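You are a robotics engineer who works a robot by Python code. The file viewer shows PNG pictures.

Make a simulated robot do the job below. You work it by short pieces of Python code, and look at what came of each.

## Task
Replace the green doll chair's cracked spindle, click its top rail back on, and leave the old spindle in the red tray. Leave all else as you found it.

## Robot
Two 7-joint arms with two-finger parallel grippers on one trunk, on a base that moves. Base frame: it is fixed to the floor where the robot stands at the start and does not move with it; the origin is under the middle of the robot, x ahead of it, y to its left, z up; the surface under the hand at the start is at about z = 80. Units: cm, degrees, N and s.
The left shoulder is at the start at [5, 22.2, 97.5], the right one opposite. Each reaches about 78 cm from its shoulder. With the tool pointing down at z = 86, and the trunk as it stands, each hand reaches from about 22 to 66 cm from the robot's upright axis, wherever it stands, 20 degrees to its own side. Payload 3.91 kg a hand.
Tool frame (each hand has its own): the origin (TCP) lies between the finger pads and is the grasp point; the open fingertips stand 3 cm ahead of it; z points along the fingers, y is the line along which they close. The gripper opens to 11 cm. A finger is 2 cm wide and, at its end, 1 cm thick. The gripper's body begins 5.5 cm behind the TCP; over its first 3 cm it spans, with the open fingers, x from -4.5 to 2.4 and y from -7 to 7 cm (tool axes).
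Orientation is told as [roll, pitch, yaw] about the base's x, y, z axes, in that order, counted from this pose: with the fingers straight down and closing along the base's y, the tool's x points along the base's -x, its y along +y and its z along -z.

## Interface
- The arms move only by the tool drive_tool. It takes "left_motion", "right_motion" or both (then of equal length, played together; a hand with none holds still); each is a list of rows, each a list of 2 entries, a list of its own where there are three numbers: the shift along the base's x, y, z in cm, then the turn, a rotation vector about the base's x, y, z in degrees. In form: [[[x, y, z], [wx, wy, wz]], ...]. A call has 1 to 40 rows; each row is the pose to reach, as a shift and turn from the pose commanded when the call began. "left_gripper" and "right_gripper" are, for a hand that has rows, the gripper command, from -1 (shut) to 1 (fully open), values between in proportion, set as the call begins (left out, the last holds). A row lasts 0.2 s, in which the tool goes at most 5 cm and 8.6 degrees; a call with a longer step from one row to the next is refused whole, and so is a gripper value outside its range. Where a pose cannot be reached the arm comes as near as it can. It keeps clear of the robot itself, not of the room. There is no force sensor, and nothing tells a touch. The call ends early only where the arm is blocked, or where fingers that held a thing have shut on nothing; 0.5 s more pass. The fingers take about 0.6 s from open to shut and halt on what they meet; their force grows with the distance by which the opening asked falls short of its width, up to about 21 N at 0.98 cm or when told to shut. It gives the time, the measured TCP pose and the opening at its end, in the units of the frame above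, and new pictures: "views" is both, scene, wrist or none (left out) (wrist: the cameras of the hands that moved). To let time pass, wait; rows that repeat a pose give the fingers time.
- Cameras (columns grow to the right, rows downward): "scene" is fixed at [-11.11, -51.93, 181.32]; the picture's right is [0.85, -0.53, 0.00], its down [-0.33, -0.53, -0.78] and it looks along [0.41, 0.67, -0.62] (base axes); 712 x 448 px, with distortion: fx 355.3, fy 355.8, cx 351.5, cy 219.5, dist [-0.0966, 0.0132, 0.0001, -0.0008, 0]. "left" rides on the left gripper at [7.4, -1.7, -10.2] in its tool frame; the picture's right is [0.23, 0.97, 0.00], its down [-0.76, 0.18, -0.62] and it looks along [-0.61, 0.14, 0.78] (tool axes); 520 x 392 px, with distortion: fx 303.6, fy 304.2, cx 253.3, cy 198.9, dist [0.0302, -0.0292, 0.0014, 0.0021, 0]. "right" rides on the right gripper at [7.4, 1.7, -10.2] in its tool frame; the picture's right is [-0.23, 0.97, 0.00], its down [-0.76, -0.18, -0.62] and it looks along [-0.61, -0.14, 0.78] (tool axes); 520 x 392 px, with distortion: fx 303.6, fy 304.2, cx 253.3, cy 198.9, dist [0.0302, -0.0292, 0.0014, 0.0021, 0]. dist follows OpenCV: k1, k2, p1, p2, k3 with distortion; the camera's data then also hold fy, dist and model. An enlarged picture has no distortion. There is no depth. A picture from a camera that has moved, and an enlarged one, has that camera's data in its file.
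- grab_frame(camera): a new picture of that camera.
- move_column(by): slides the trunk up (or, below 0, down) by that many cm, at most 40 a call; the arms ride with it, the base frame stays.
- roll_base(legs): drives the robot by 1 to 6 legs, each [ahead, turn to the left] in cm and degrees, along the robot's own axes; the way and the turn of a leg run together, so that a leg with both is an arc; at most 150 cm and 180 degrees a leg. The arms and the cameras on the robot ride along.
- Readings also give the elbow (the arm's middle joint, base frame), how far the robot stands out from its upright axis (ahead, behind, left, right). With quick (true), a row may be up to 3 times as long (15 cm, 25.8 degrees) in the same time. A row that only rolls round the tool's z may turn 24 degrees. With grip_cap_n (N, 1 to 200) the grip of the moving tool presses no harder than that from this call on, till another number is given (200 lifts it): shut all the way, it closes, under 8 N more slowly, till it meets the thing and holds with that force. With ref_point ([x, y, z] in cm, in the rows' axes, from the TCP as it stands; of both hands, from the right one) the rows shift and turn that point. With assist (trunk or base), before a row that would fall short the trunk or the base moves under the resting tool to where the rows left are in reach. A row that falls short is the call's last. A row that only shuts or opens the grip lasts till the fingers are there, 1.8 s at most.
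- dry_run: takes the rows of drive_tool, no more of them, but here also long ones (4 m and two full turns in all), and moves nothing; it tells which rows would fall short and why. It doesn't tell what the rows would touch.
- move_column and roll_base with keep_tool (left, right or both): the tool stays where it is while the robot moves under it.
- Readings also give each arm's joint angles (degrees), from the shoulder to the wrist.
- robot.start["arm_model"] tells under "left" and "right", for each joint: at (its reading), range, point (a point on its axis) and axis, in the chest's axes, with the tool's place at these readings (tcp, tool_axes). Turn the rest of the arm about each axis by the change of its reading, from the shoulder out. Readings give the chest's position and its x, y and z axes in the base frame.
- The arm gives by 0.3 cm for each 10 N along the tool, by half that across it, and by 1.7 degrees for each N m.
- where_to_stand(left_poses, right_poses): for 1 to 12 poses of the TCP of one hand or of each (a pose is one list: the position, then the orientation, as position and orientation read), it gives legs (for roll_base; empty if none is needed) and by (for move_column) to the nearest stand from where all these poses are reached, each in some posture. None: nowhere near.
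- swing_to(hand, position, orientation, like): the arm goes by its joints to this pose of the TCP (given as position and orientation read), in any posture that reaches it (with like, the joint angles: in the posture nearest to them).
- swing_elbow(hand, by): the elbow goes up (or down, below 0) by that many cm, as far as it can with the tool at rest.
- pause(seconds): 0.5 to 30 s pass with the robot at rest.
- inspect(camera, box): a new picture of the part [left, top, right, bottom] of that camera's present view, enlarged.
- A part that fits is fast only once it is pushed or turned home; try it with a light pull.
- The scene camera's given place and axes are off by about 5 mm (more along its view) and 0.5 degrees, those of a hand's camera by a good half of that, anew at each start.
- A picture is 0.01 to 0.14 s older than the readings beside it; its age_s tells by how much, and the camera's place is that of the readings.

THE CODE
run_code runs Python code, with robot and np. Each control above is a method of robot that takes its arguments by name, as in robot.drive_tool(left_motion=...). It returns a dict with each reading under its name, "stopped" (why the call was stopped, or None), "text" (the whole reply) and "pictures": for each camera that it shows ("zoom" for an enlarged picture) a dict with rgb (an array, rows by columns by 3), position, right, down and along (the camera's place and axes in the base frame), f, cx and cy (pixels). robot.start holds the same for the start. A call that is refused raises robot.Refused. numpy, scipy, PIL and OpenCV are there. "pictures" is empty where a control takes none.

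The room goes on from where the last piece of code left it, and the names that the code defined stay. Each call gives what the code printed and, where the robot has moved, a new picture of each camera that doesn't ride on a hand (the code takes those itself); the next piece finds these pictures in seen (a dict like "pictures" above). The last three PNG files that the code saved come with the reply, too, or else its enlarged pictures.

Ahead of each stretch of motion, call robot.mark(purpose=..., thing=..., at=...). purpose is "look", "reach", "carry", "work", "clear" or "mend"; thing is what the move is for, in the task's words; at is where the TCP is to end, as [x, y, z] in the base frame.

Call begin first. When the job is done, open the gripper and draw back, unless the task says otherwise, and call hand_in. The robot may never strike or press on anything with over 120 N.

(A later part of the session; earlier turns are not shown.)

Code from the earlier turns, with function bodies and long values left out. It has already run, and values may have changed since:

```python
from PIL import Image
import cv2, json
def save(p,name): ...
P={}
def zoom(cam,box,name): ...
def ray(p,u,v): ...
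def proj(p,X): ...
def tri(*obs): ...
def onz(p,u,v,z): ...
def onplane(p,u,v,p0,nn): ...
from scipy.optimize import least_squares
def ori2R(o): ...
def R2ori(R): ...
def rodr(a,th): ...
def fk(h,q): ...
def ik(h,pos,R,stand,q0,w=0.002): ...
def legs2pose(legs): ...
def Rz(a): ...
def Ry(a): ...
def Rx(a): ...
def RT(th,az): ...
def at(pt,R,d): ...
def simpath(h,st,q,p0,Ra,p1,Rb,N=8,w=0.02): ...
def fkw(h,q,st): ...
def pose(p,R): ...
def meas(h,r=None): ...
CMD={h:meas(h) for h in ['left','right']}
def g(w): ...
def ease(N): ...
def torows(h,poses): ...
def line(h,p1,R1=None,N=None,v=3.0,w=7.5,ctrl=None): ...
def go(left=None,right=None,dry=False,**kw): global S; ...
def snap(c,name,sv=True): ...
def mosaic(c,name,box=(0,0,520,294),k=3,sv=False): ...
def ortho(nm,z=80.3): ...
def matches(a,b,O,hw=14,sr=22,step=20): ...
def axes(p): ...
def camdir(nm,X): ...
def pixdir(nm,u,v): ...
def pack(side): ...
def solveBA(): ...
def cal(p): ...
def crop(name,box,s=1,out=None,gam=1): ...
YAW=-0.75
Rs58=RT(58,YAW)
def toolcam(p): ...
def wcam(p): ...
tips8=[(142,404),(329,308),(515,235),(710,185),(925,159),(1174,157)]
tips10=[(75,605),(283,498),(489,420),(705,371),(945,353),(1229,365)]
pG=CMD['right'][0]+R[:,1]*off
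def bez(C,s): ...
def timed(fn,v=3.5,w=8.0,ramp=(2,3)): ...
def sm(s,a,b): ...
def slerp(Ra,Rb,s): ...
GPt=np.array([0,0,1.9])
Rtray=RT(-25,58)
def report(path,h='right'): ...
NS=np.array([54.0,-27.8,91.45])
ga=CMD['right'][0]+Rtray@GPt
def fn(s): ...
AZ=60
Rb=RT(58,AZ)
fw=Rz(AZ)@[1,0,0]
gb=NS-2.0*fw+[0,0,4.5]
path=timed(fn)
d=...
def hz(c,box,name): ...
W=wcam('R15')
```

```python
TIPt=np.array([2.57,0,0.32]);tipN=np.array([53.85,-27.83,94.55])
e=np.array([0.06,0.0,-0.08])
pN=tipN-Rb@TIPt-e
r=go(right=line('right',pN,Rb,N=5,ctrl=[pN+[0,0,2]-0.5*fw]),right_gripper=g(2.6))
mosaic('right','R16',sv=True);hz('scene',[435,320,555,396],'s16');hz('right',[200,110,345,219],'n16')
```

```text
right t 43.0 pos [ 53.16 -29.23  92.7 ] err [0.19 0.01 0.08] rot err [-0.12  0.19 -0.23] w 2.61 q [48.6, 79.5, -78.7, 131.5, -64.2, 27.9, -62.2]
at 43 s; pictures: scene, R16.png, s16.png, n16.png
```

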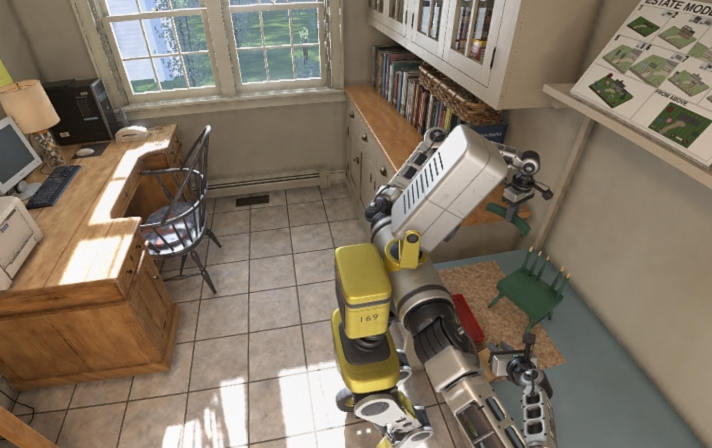

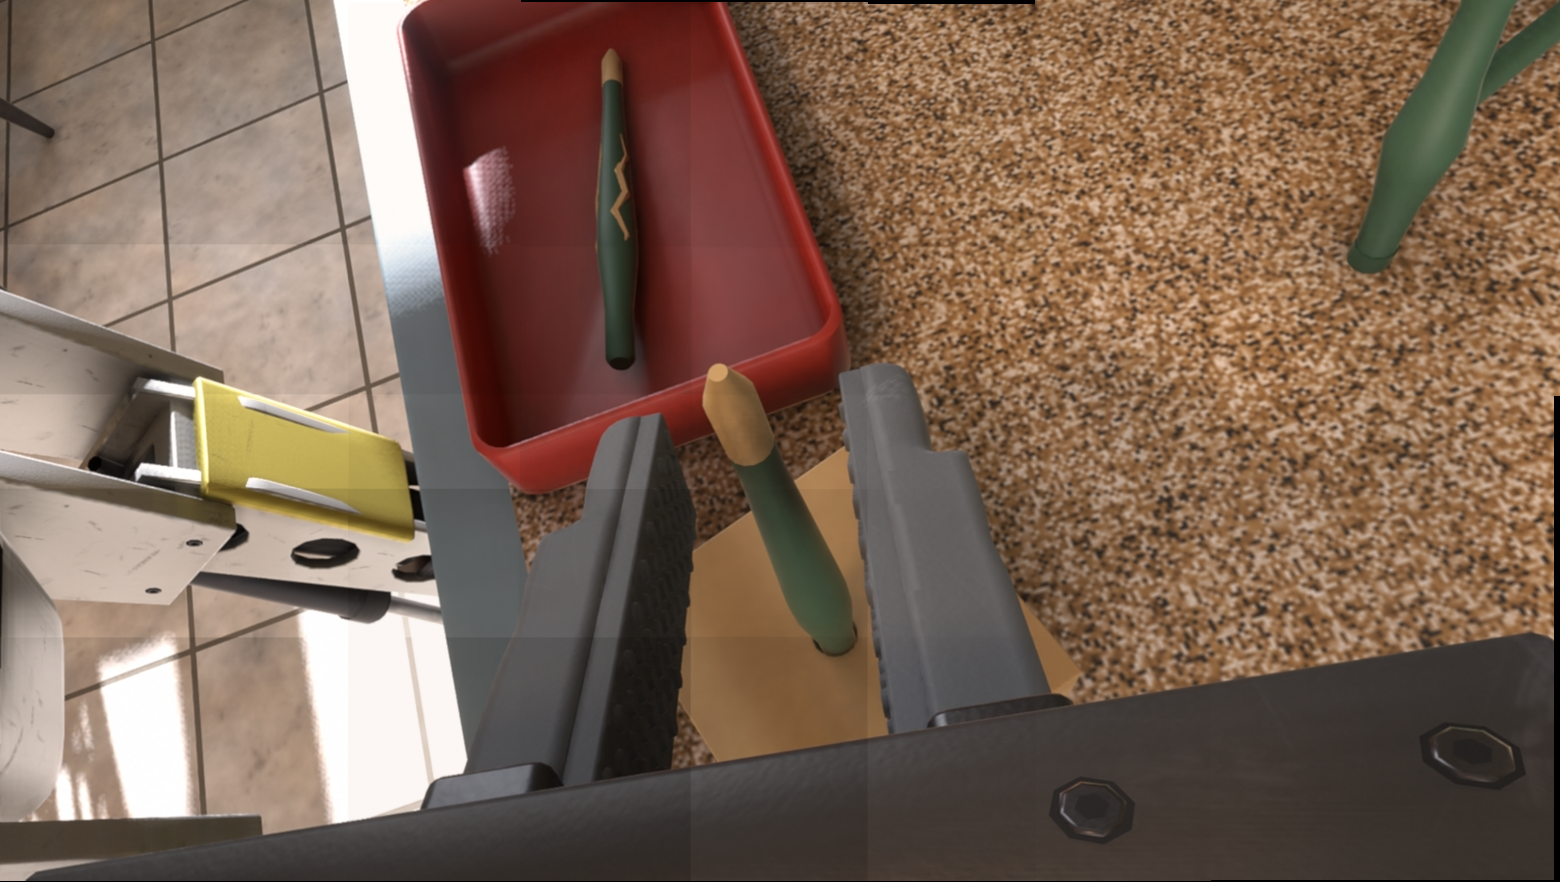

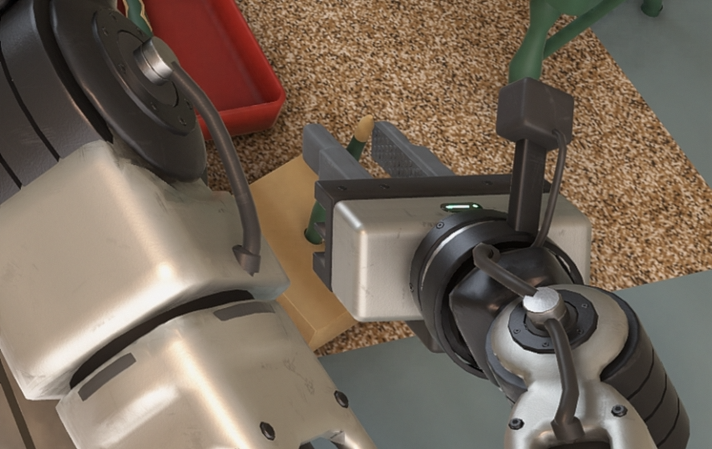

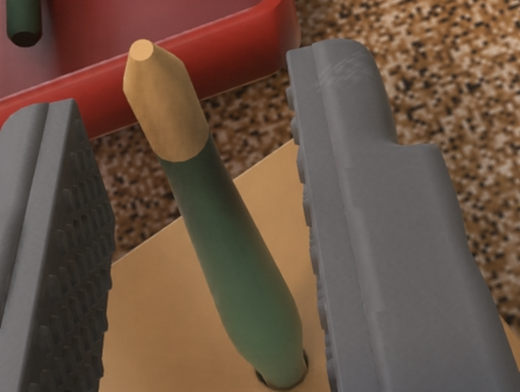

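```python
W=wcam('R16');t_,R=P['R16']['tcp']
print('tip',onz(W,718.5,372.5,94.55),R.T@(onz(W,718.5,372.5,94.55)-t_),'base',onz(W,834,636,83.05),R.T@(onz(W,834,636,83.05)-t_))
r=go(right=[(pN,Rb)],right_gripper=-1)
mosaic('right','R17');hz('scene',[435,320,555,396],'s17');hz('right',[200,110,345,219],'n17')
if 0.55<r['right_grip_width']<0.95:
    robot.mark(purpose='carry',thing="new spindle, into the hole in the chair's seat",at=[float(x) for x in pG])
    r=go(right=[(pN+[0,0,dz],Rb) for dz in (0.3,0.9,1.7,2.7,3.8,4.6)])
    mosaic('right','R18');hz('scene',[435,320,555,396],'s18');hz('right',[200,110,345,219],'n18')
```

```text
tip [ 54.03 -27.79  94.55] [2.46 0.02 0.44] base [ 53.96 -27.84  83.05] [-7.31  0.01  6.5 ]
right t 43.5 pos [ 53.2  -29.25  92.69] err [ 0.23 -0.01  0.07] rot err [-0.21  0.24 -0.13] w 0.73 q [48.6, 79.4, -78.7, 131.4, -64.2, 27.9, -62.2]
right t 45.3 pos [ 53.2  -29.21  97.34] err [0.23 0.03 0.12] rot err [-0.32  0.25 -0.22] w 0.73 q [53.6, 82.6, -74.2, 135.7, -63.3, 32.5, -54.6]
at 45 s; pictures: scene, n17.png, s18.png, n18.png
```

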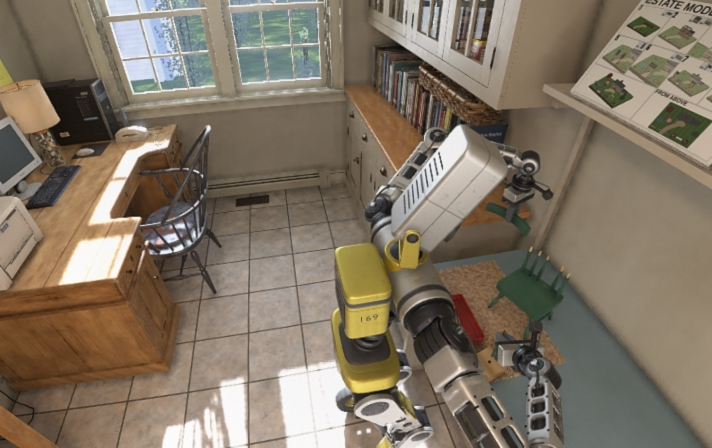

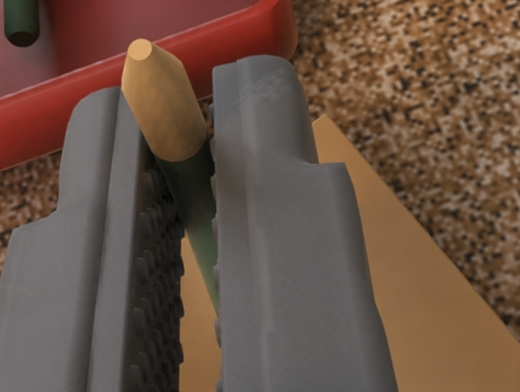

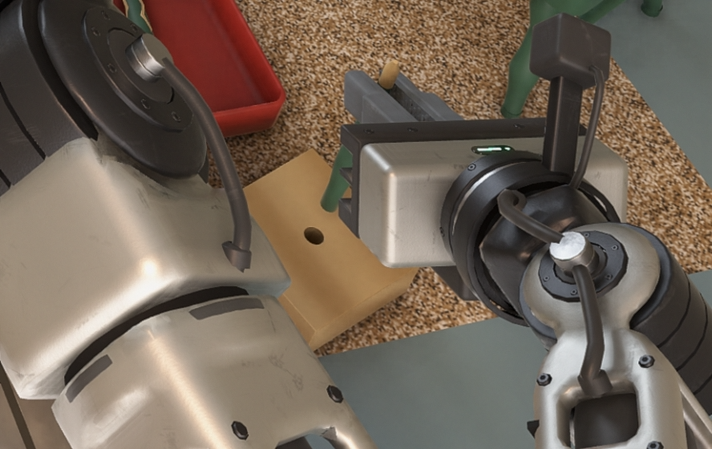

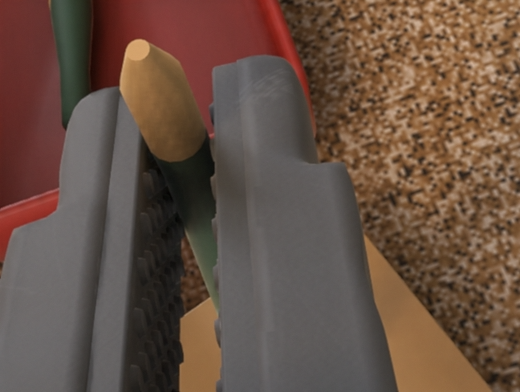

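```python
from scipy.ndimage import map_coordinates, gaussian_filter, gaussian_filter1d
def edge(name,u,v,nrm,hw=6,avg=5):
    im=P[name]['rgb'].astype(float);nrm=np.array(nrm,float)/np.linalg.norm(nrm);tg=np.array([-nrm[1],nrm[0]])
    s=np.arange(-hw,hw+.01,0.1);a=np.arange(-avg,avg+1)
    pts=np.array([u,v])+s[:,None,None]*nrm+a[None,:,None]*tg
    pr=np.stack([map_coordinates(im[...,k],[pts[...,1],pts[...,0]],order=1).mean(1) for k in range(3)],1)
    gr=np.linalg.norm(gaussian_filter1d(pr,10,axis=0,order=1,mode='nearest'),axis=1)
    return np.array([u,v])+s[gr.argmax()]*nrm
for nm in ['n16','n17','n18']:
    print(nm,'tip top',edge(nm,137,40,(0,1),avg=2),'tip left',edge(nm,126,60,(1,0.3),avg=3),'tenon right',edge(nm,191,85,(1,-0.38)),'collar',edge(nm,178,161,(0,1),avg=3),'body left',edge(nm,203,280,(1,-0.4)),edge(nm,197,265,(1,-0.4)))
Sc=cal({**P['s18'],'grp':'s'})
print(proj(Sc,[53.85,-27.83,83.05]),[proj(Sc,[53.85,-27.83,z]) for z in (85.4,85.6,85.8)])
crop('s18',(300,170,370,250),s=8)
```

```text
n16 tip top [137.  40.] tip left [126.57  60.17] tenon right [192.31  84.5 ] collar [178.  161.2] body left [205.51 279.  ] [199.88 263.85]
n17 tip top [137.   38.9] tip left [124.95  59.68] tenon right [191.  85.] collar [178.  160.7] body left [203.46 279.81] [197.84 264.67]
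n18 tip top [137.   38.9] tip left [123.22  59.17] tenon right [189.41  85.6 ] collar [178.  160.9] body left [203.19 279.93] [197.28 264.89]
[313.22 235.9 ] [array([323.97, 213.11]), array([324.9 , 211.14]), array([325.83, 209.16])]
at 45 s; pictures: s18_c.png
```

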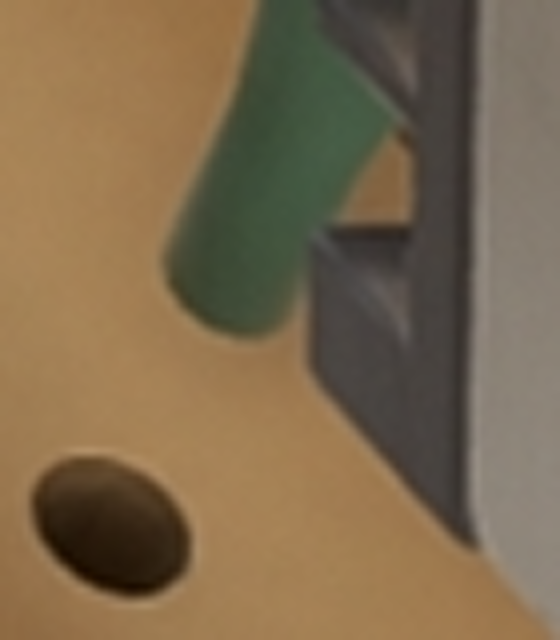

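```python
TIPn=np.array([2.46,-0.02,0.44]);BASn=np.array([-7.31,-0.03,6.5]);FOOTn=TIPn+(BASn-TIPn)*13.15/11.5
ga=CMD['right'][0]+Rb@GPt;pH=pG+[-0.03,-0.02,2.3];gb=pH+Rs58@GPt
def fn(s):
    R=slerp(Rb,Rs58,sm(s,0.05,0.9));gp=bez([ga,ga+[3,0,9],[68,-23.5,106],gb+[-7,0,0.6],gb+[-2,0,0.5],gb],s);return at(gp,R,1.9),R
path=timed(fn,v=3.2)
report(path)
r=go(right=path)
if r:
    mosaic('right','R19',sv=True);hz('right',[200,110,345,219],'n19');hz('scene',[480,235,600,311],'s19')
```

```text
[ 54.1 -27.8  97.2] low [ 54.1 -27.8  86.5] cam [ 52. -35. 110.] wr [ 45. -43. 108.] el [ 21. -57. 114.] [ 55.  83. -73. 136. -63.  33. -53.] 0.0
[ 55.2 -27.7  98.9] low [ 55.2 -27.7  88.2] cam [ 53. -35. 112.] wr [ 46. -43. 110.] el [ 21. -57. 113.] [ 58.  81. -72. 136. -63.  36. -49.] 0.0
[ 57.3 -27.2 101.1] low [ 57.3 -27.2  90.4] cam [ 55. -34. 114.] wr [ 48. -42. 112.] el [ 23. -58. 113.] [ 62.  77. -70. 135. -68.  37. -38.] 0.0
[ 59.9 -26.5 102.6] low [ 59.9 -26.5  91.9] cam [ 57. -33. 116.] wr [ 49. -41. 114.] el [ 26. -58. 113.] [ 66.  72. -70. 134. -77.  37. -25.] 0.0
[ 62.7 -25.7 103.6] low [ 62.7 -25.7  92.9] cam [ 59. -32. 117.] wr [ 51. -39. 115.] el [ 29. -57. 112.] [ 69.  67. -71. 133. -90.  38.  -8.] 0.0
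[ 65.7 -24.9 104.2] low [ 65.7 -24.9  93.5] cam [ 62. -31. 117.] wr [ 53. -37. 115.] el [ 32. -57. 111.] [  70.   60.  -70.  132. -105.   41.   10.] 0.0
[ 68.7 -24.2 104.5] low [ 68.7 -24.2  93.8] cam [ 64. -30. 118.] wr [ 54. -34. 116.] el [ 36. -56. 110.] [  69.   53.  -69.  130. -119.   47.   25.] 0.0
[ 71.6 -23.5 104.5] low [ 71.6 -23.5  93.8] cam [ 66. -28. 118.] wr [ 56. -32. 116.] el [ 39. -54. 109.] [  69.   45.  -68.  127. -130.   54.   37.] 0.0
[ 74.5 -22.9 104.5] low [ 74.5 -22.9  93.8] cam [ 68. -27. 118.] wr [ 58. -29. 116.] el [ 42. -52. 108.] [  69.   38.  -69.  123. -139.   61.   46.] 0.0
[ 77.2 -22.5 104.3] low [ 77.2 -22.5  93.6] cam [ 71. -26. 117.] wr [ 60. -26. 115.] el [ 45. -50. 108.] [  70.   31.  -70.  118. -146.   68.   53.] 0.0
[ 80.2 -22.1 104. ] low [ 80.2 -22.1  93.3] cam [ 73. -24. 117.] wr [ 62. -23. 115.] el [ 48. -47. 108.] [  71.   24.  -72.  111. -152.   73.   58.] 0.0
[ 82.4 -21.9 103.8] low [ 82.4 -21.9  93.1] cam [ 75. -24. 117.] wr [ 65. -22. 115.] el [ 49. -45. 108.] [  72.   19.  -73.  105. -154.   74.   61.] 0.0
[ 83.9 -21.9 103.6] low [ 83.9 -21.9  92.9] cam [ 77. -23. 117.] wr [ 66. -22. 115.] el [ 50. -44. 108.] [  72.   17.  -73.  101. -154.   73.   61.] 0.0
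[ 84.7 -21.9 103.4] low [ 84.7 -21.9  92.7] cam [ 78. -23. 117.] wr [ 67. -22. 115.] el [ 50. -44. 108.] [  73.   17.  -74.   99. -154.   71.   60.] 0.0
right t 48.4 pos [ 83.24 -21.84 104.41] err [ 0.17 -0.   -0.02] rot err [ 0.05 -0.   -0.07] w 0.73 q [74.6, 17.0, -75.5, 98.2, -153.1, 70.4, 61.8]
at 48 s; pictures: scene, R19.png, n19.png, s19.png
```

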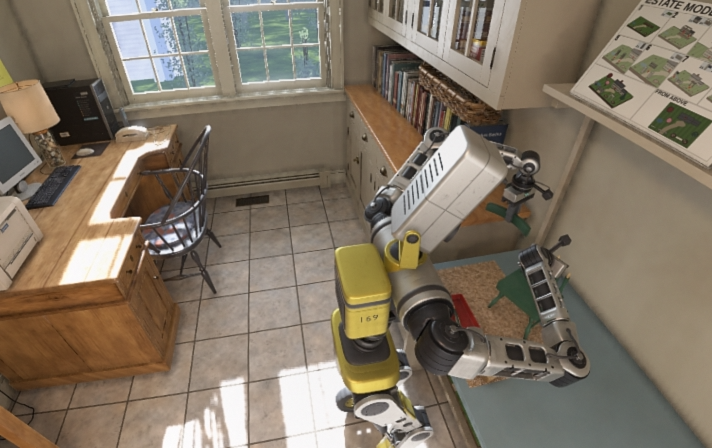

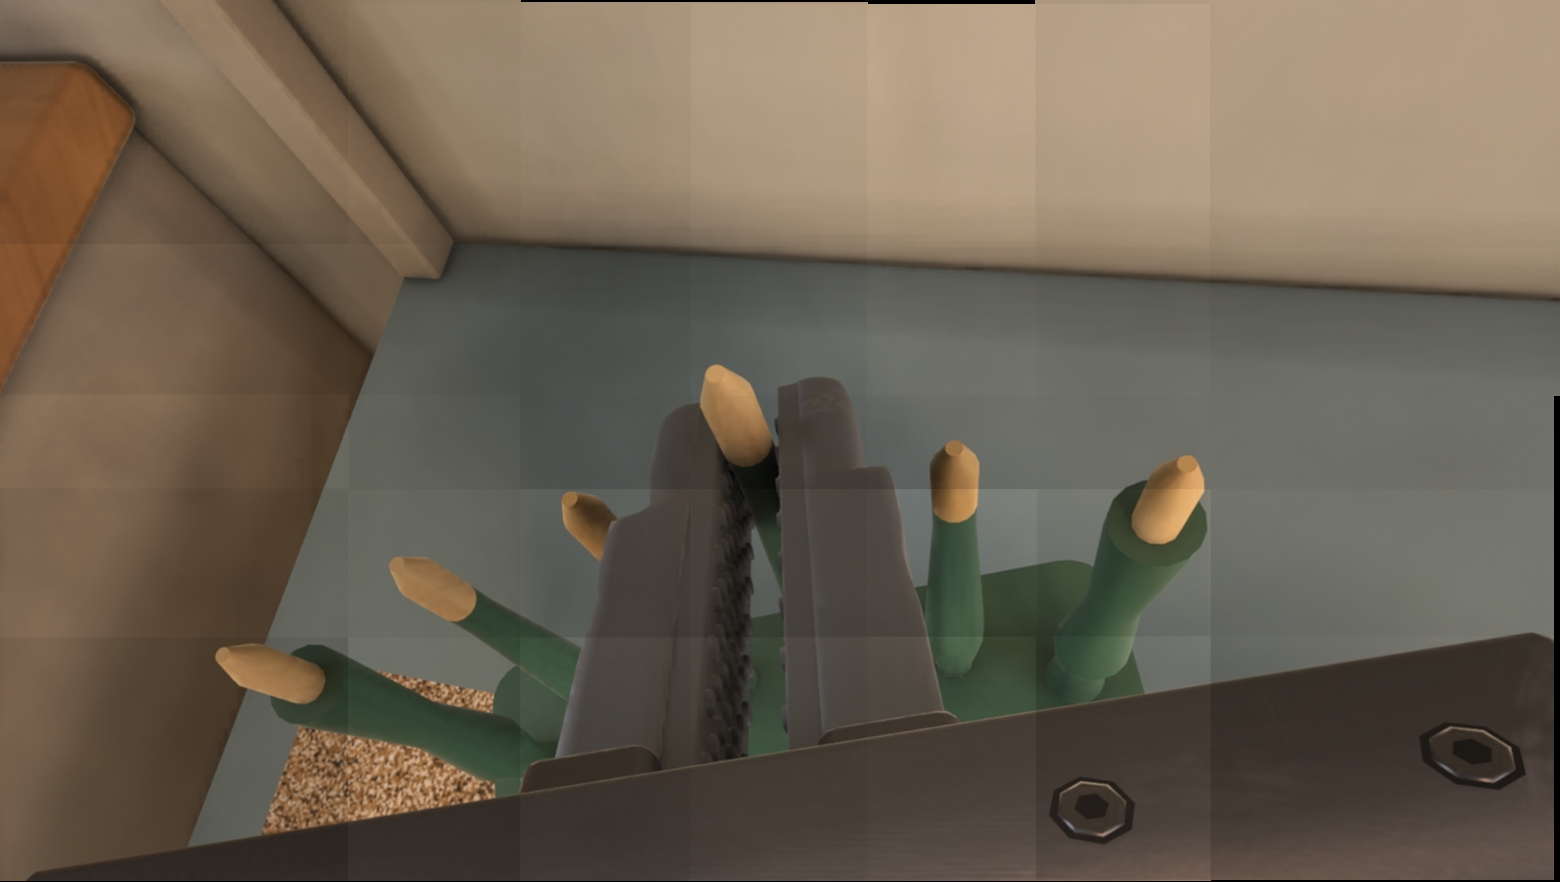

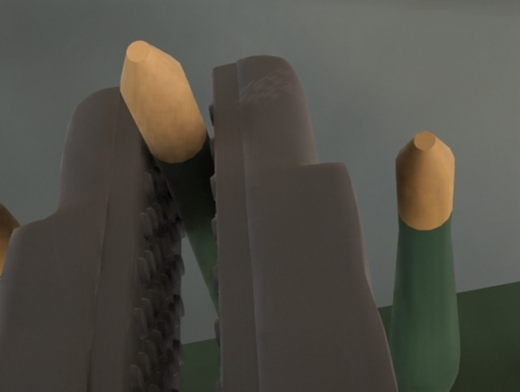

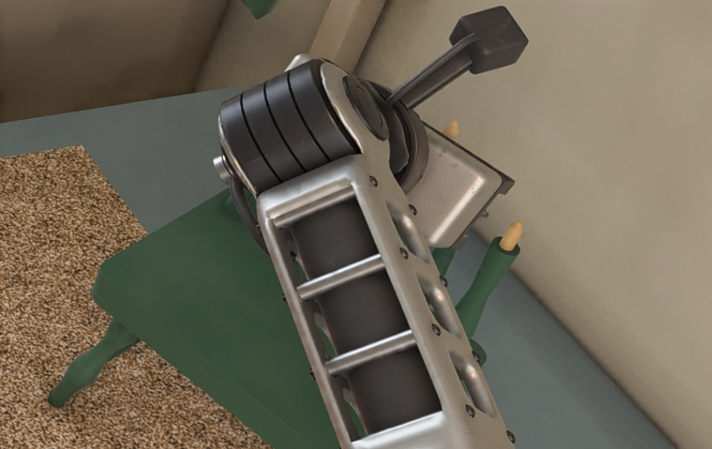

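```python
TIPS=np.array([onz(wcam('R10'),u,v,104.2) for u,v in tips10])
def fitchair(name,uvs):
    W=wcam(name);idx=[i for i,x in enumerate(uvs) if x is not None];uv=np.array([uvs[i] for i in idx],float)
    s=least_squares(lambda d:(proj(W,TIPS[idx]+d)-uv).ravel(),np.zeros(3));print(name,'shift',s.x,'res',s.fun.std());return s.x
tips19=[(223,655),(397,565),(570,499),None,(954.5,448),(1187,464)]
tips12=[(147,628),(340,529),(530,458),None,(953,400),(1213,415)]
d8=fitchair('R8',tips8);print('hole by R8',onz(wcam('R8'),822,522,92.5+d8[2])-d8,'old tip',TIPS[3])
d12=fitchair('R12',tips12);t_,R=P['R12']['tcp'];print('as at old pose: foot',t_+R@FOOTn-d12,'tip',t_+R@TIPn-d12)
d=fitchair('R19',tips19);t_,R=P['R19']['tcp'];print('foot',t_+R@FOOTn-d,'tip',t_+R@TIPn-d)
print('bases',onz(wcam('R19'),955,662,92.5+d[2])-d,onz(wcam('R19'),1075,677,92.5+d[2])-d,TIPS[4],TIPS[5])
print('bases12',onz(wcam('R12'),950,649,92.5+d12[2])-d12,onz(wcam('R12'),1078,665,92.5+d12[2])-d12)
for nm in ['n18','n19']:
    print(nm,'tip top',edge(nm,137,40,(0,1),avg=2),'tip left',edge(nm,126,60,(1,0.3),avg=3),'tenon right',edge(nm,191,85,(1,-0.38)),'collar',edge(nm,178,161,(0,1),avg=3),'body left',edge(nm,203,280,(1,-0.4)),edge(nm,197,265,(1,-0.4)))
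```

```text
R8 shift [ 0.18  0.05 -0.08] res 0.8150010270381359
hole by R8 [ 84.78 -21.88  92.5 ] old tip [ 84.74 -21.87 104.2 ]
R12 shift [ 0.1   0.11 -0.13] res 0.8168134260994008
as at old pose: foot [ 84.74 -21.95  91.93] tip [ 84.8  -21.88 105.08]
R19 shift [ 0.12  0.03 -0.15] res 0.851475481109973
foot [ 84.76 -21.85  93.27] tip [ 84.8  -21.87 106.41]
bases [ 84.2  -24.66  92.5 ] [ 83.26 -27.46  92.5 ] [ 84.24 -24.67 104.2 ] [ 83.31 -27.51 104.2 ]
bases12 [ 84.2  -24.64  92.5 ] [ 83.25 -27.47  92.5 ]
n18 tip top [137.   38.9] tip left [123.22  59.17] tenon right [189.41  85.6 ] collar [178.  160.9] body left [203.19 279.93] [197.28 264.89]
n19 tip top [137.   40.4] tip left [124.08  59.43] tenon right [189.22  85.67] collar [178. 162.] body left [203.74 279.7 ] [198.02 264.59]
at 48 s; pictures: none, as the robot has not moved
```

```python
pI=pH+[-0.02,0,0]
r=go(right=[(pI+[0,0,-dz],Rs58) for dz in (0.25,0.5,0.7,0.9,1.1,1.3)])
mosaic('right','R20',sv=True);hz('right',[200,110,345,219],'n20')
nm='n20';print(nm,'tip top',edge(nm,137,40,(0,1),avg=2),'tip left',edge(nm,126,60,(1,0.3),avg=3),'tenon right',edge(nm,191,85,(1,-0.38)),'collar',edge(nm,178,161,(0,1),avg=3),'body left',edge(nm,203,280,(1,-0.4)),edge(nm,197,265,(1,-0.4)))
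```

```text
right t 50.2 pos [ 83.12 -21.92 103.02] err [ 0.07 -0.08 -0.11] rot err [-0.05  0.1   0.07] w 0.73 q [73.1, 17.3, -76.3, 98.3, -154.6, 69.5, 62.3]
n20 tip top [137.   44.3] tip left [127.92  60.57] tenon right [191.09  84.96] collar [178.  163.7] body left [203. 280.] [197.37 264.85]
at 50 s; pictures: scene, R20.png, n20.png
```

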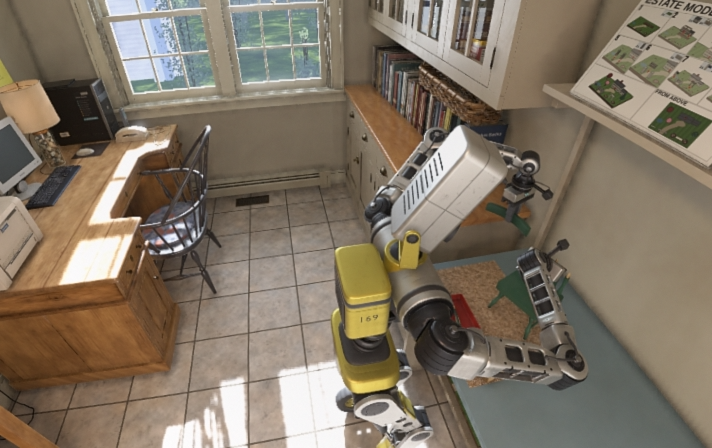

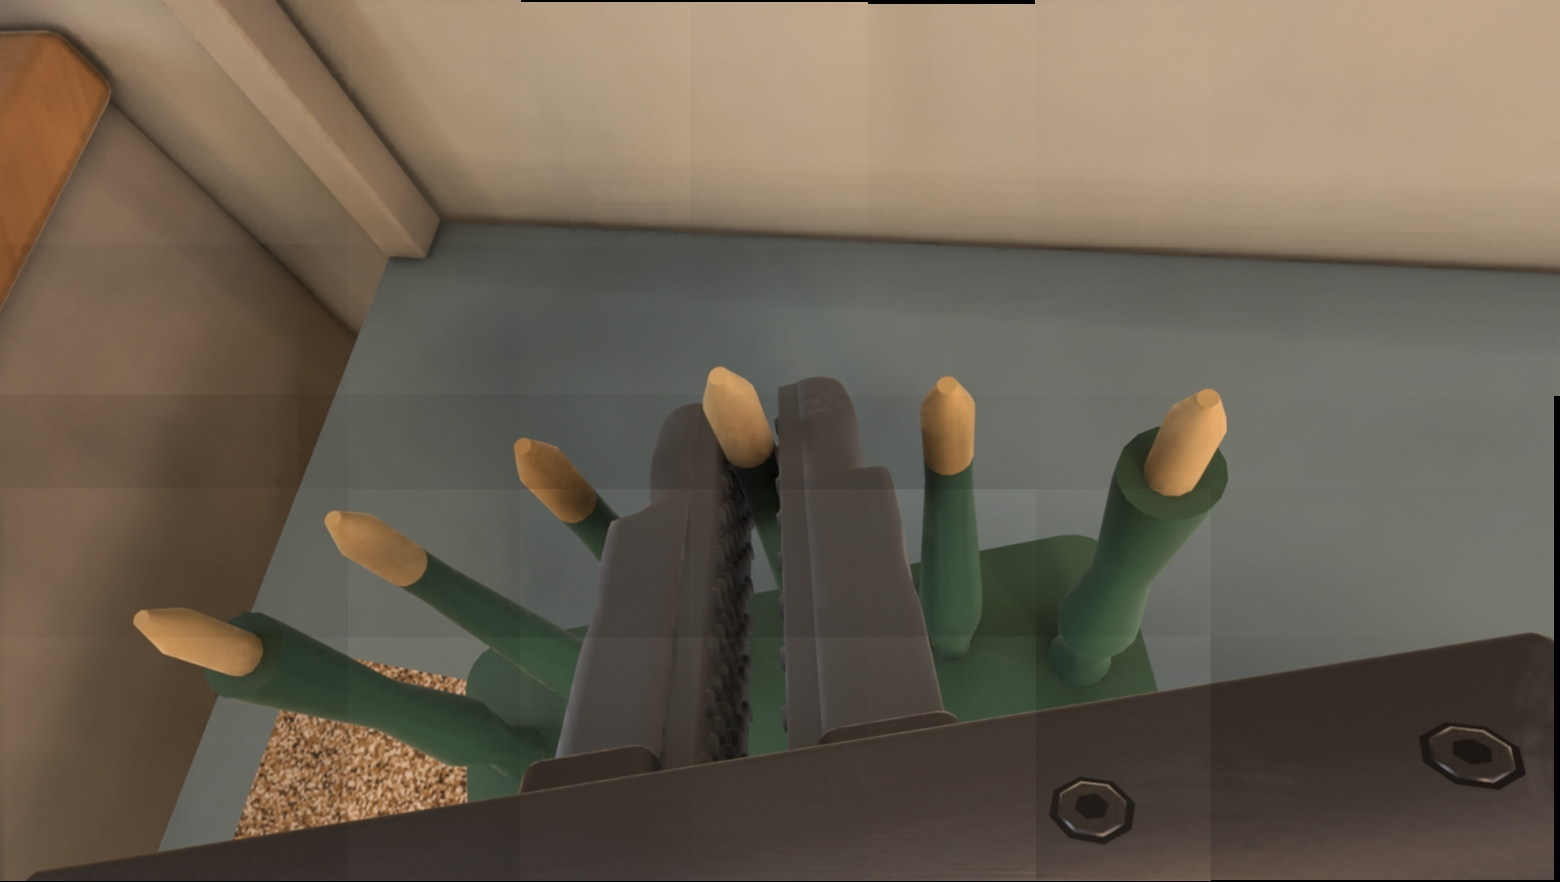

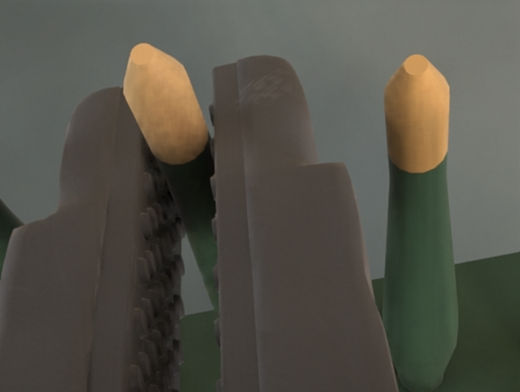

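```python
tips20=[(142,620),(333,520),(523,447),None,(946.5,385),(1208,398)]
d=fitchair('R20',tips20);t_,R=P['R20']['tcp'];tp=t_+R@TIPn-d;print('tip',tp)
dv=np.array([84.75,-21.87,104.2-0.08])-tp;print(dv)
p=CMD['right'][0]
robot.mark(purpose='work',thing="new spindle, press it home in the seat",at=[float(x) for x in p+dv])
r=go(right=[(p+dv*[min(1,2*s),min(1,2*s),s],Rs58) for s in (0.25,0.55,0.8,1.0)])
mosaic('right','R21',sv=True);hz('scene',[480,235,600,311],'s21')
```

```text
R20 shift [ 0.13  0.01 -0.1 ] res 0.7710580034931842
tip [ 84.67 -21.93 104.97]
[ 0.08  0.06 -0.85]
right t 51.2 pos [ 83.17 -21.83 102.28] err [ 0.04 -0.05 -0.01] rot err [-0.26  0.3   0.03] w 0.73 q [72.4, 17.0, -76.8, 97.6, -155.5, 68.9, 62.5]
at 51 s; pictures: scene, R21.png, s21.png
```

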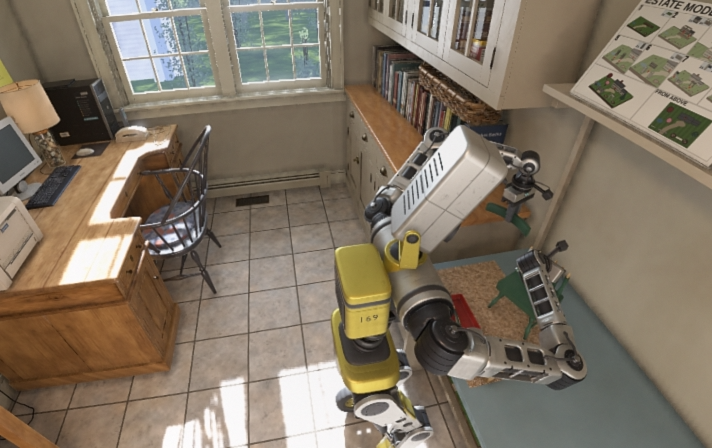

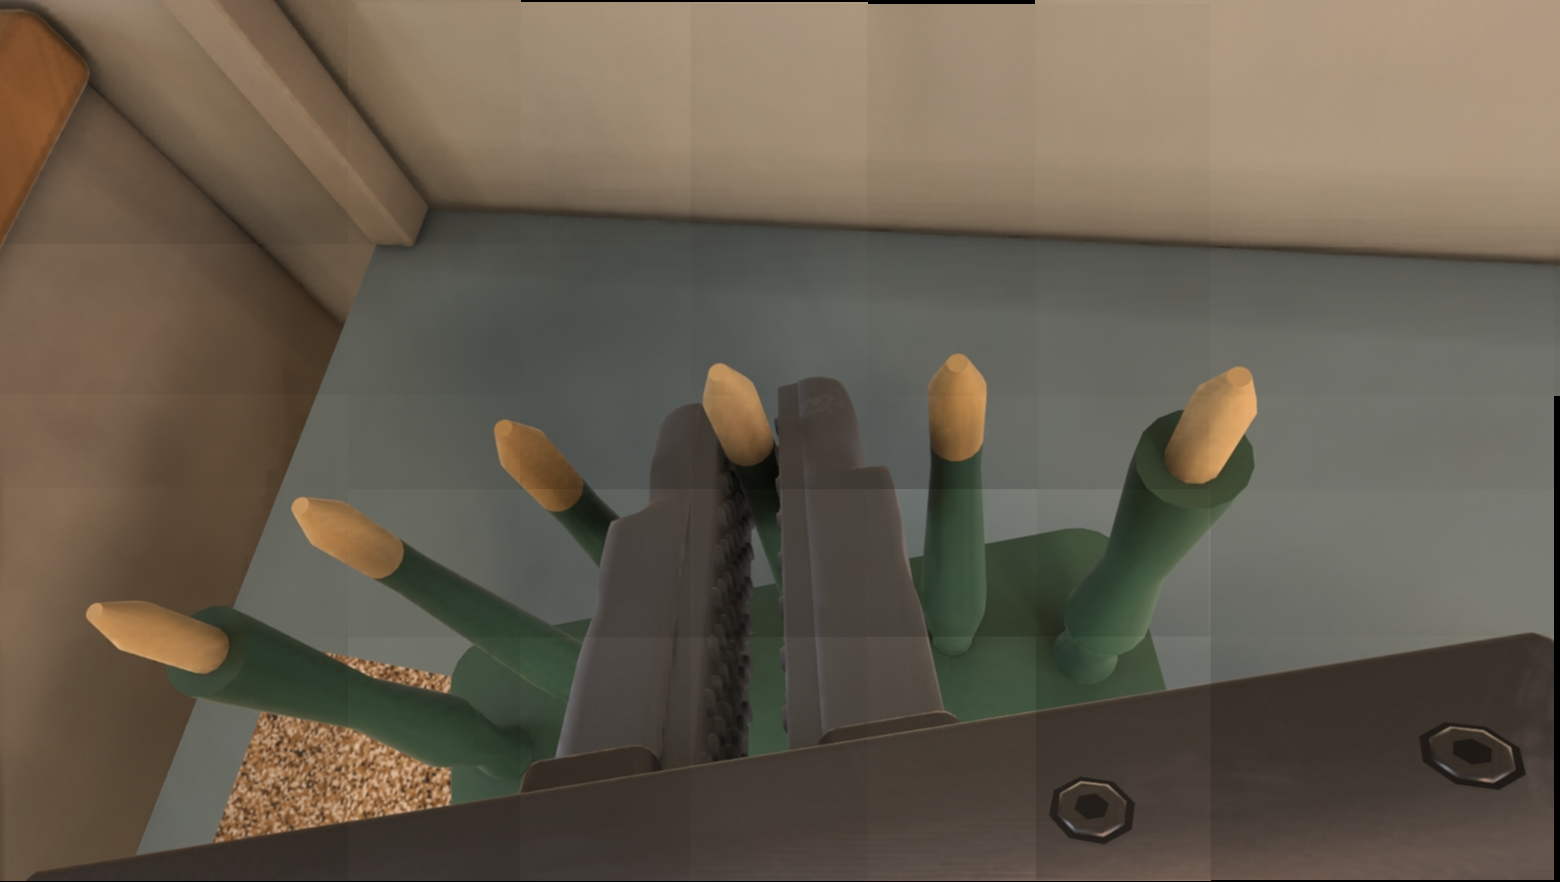

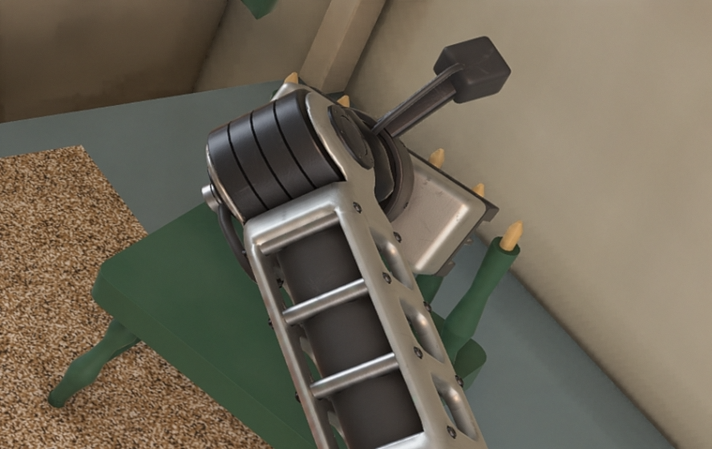

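```python
tips21=[(95,611),(301,506),(504,429),None,(957.5,363),(1239.5,376.5)]
d=fitchair('R21',tips21);t_,R=P['R21']['tcp'];print('tip',t_+R@TIPn-d,onz(wcam('R21'),719,373,104.2+d[2])-d)
def pair(names,box,s,out):
    ims=[cv2.resize(P[k]['rgb'][box[1]:box[3],box[0]:box[2]],None,fx=s,fy=s,interpolation=cv2.INTER_CUBIC) for k in names]
    Image.fromarray(np.hstack(ims)).save(out)
pair(['s11','s21'],(415,135,495,215),8,'cmp.png')
for k in ['s11','s21']: print(edge(k,439,150,(0.4,-1),avg=1),edge(k,482,183,(0.4,-1),avg=1))
```

```text
R21 shift [ 0.01  0.02 -0.08] res 0.9658182075671397
tip [ 84.84 -21.84 104.2 ] [ 84.84 -21.89 104.2 ]
[438.93 150.19] [481.74 183.65]
[439.85 147.86] [481.78 183.56]
at 51 s; pictures: cmp.png
```

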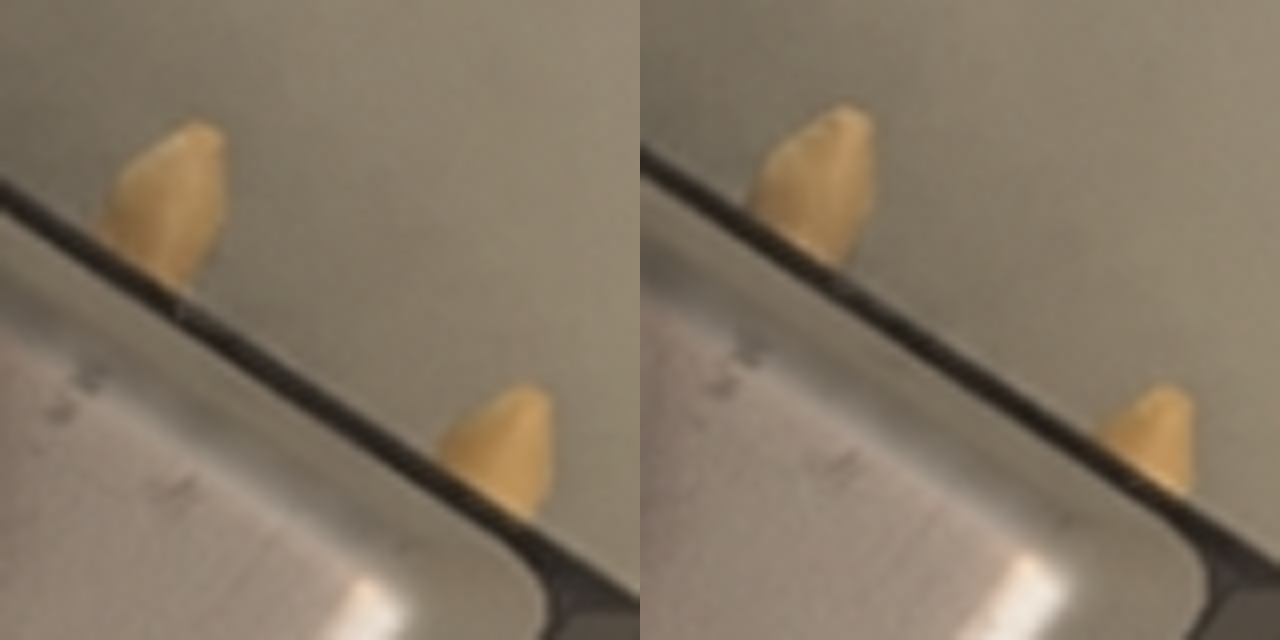

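```python
p=CMD['right'][0]
r=go(right=[(p+[-0.02,0,-0.15],Rs58),(p+[-0.03,0,-0.3],Rs58)])
mosaic('right','R22',sv=True);hz('scene',[480,235,600,311],'s22')
for k in ['s11','s21','s22']: print(edge(k,439,150,(0.4,-1),avg=1),edge(k,482,183,(0.4,-1),avg=1))
pair(['s11','s22'],(415,135,495,215),8,'cmp.png')
```

```text
right t 51.8 pos [ 83.11 -21.8  102.27] err [ 0.01 -0.02  0.28] rot err [-0.32  0.1   0.04] w 0.73 q [72.2, 17.0, -76.9, 97.8, -156.1, 68.8, 62.7]
[438.93 150.19] [481.74 183.65]
[439.85 147.86] [481.78 183.56]
[439.07 149.81] [481.78 183.56]
at 52 s; pictures: scene, R22.png, s22.png, cmp.png
```

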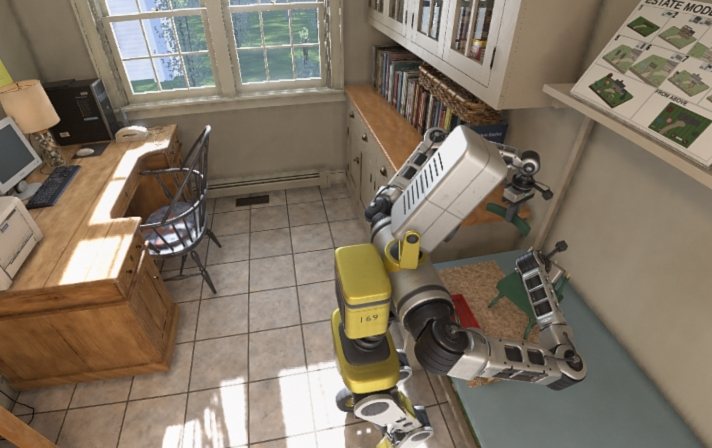

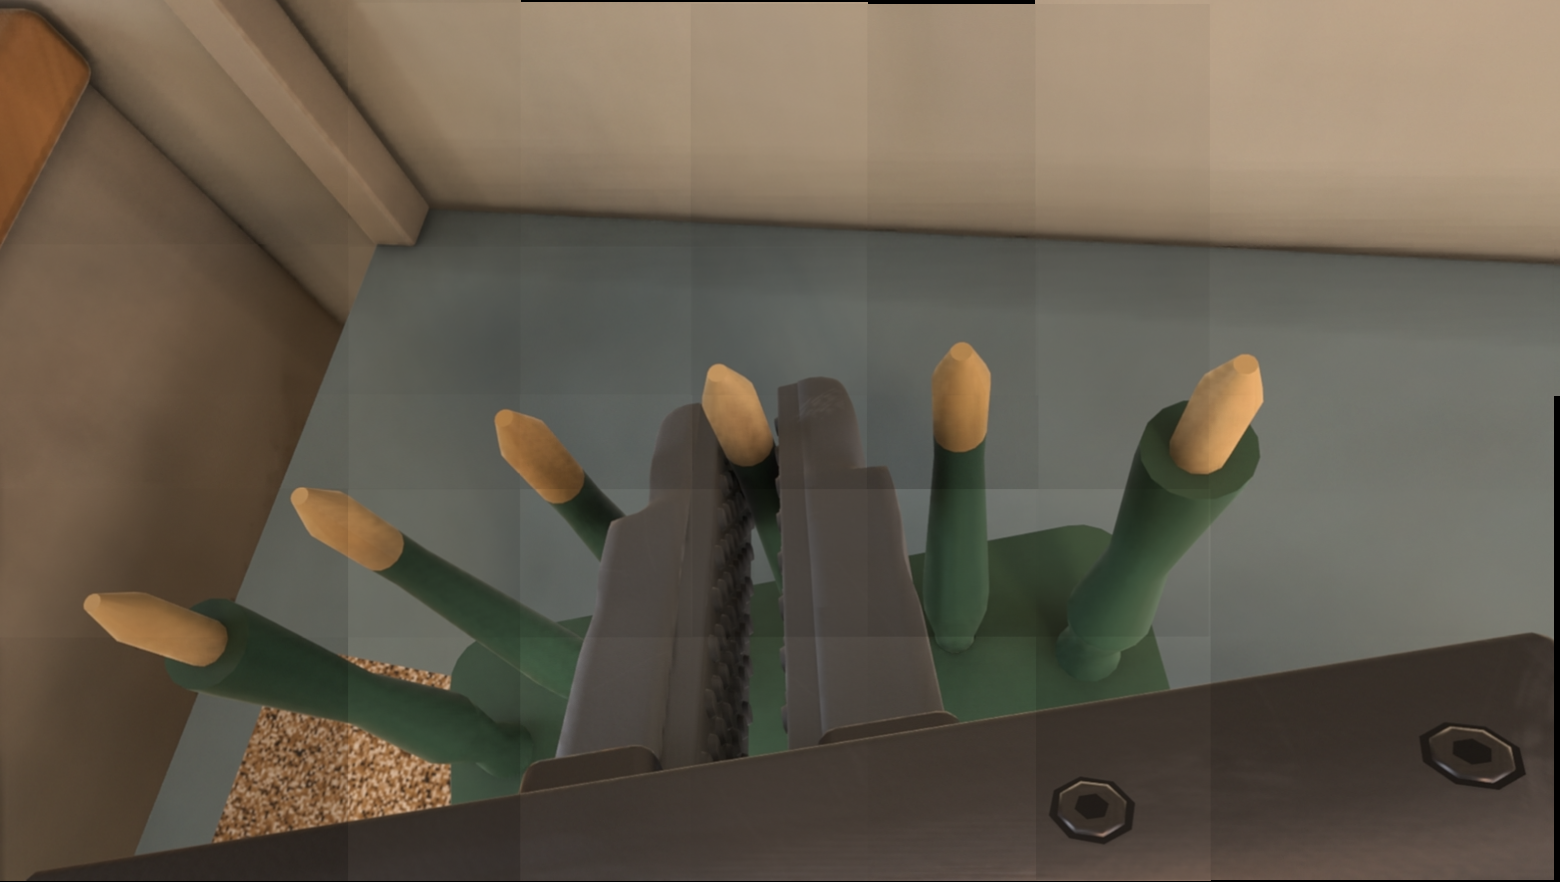

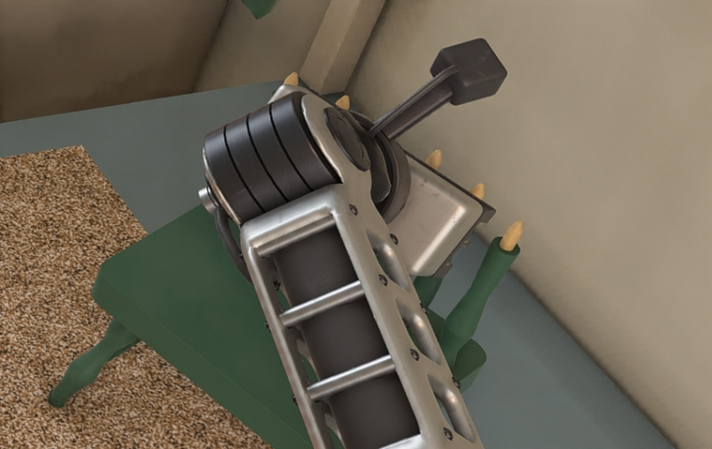

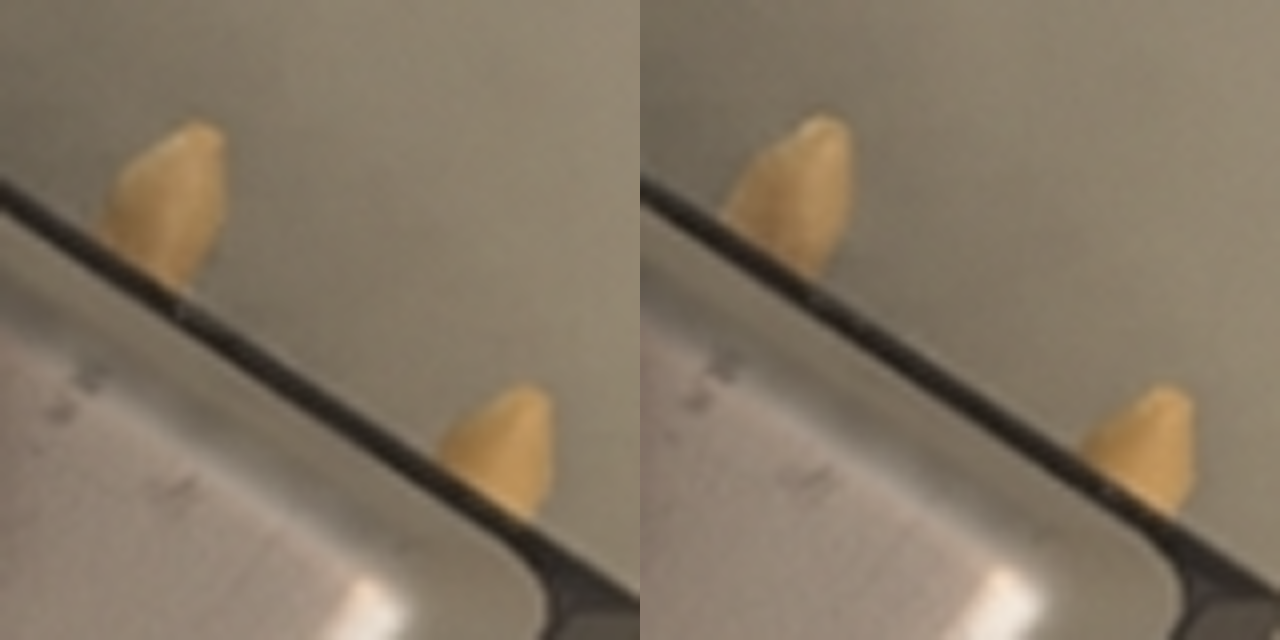

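```python
p=CMD['right'][0]
robot.mark(purpose='clear',thing="new spindle, let go in the seat",at=[float(x) for x in p+[-3.4,0,0]])
r=go(right=[(p+[0.02,-0.06,0.15],Rs58)]*2,right_gripper=g(1.6))
if r and r['right_grip_width']>1.4:
    r=go(right=line('right',CMD['right'][0]+Rz(YAW)@[-3.5,0,0],N=5))
    mosaic('right','R23',sv=True);hz('scene',[480,215,600,291],'s23')
    pair(['s8','s23'],(370,220,540,380),4,'cmp.png')
```

```text
right t 52.7 pos [ 83.31 -21.94 102.1 ] err [ 0.19 -0.1  -0.04] rot err [0.   0.4  0.15] w 1.6 q [72.2, 17.1, -76.7, 97.6, -155.5, 68.6, 62.4]
right t 54.1 pos [ 79.71 -21.76 102.14] err [0.09 0.03 0.  ] rot err [0.   0.4  0.15] w 1.6 q [71.8, 20.8, -77.9, 106.8, -156.7, 73.2, 66.2]
at 54 s; pictures: scene, R23.png, s23.png, cmp.png
```

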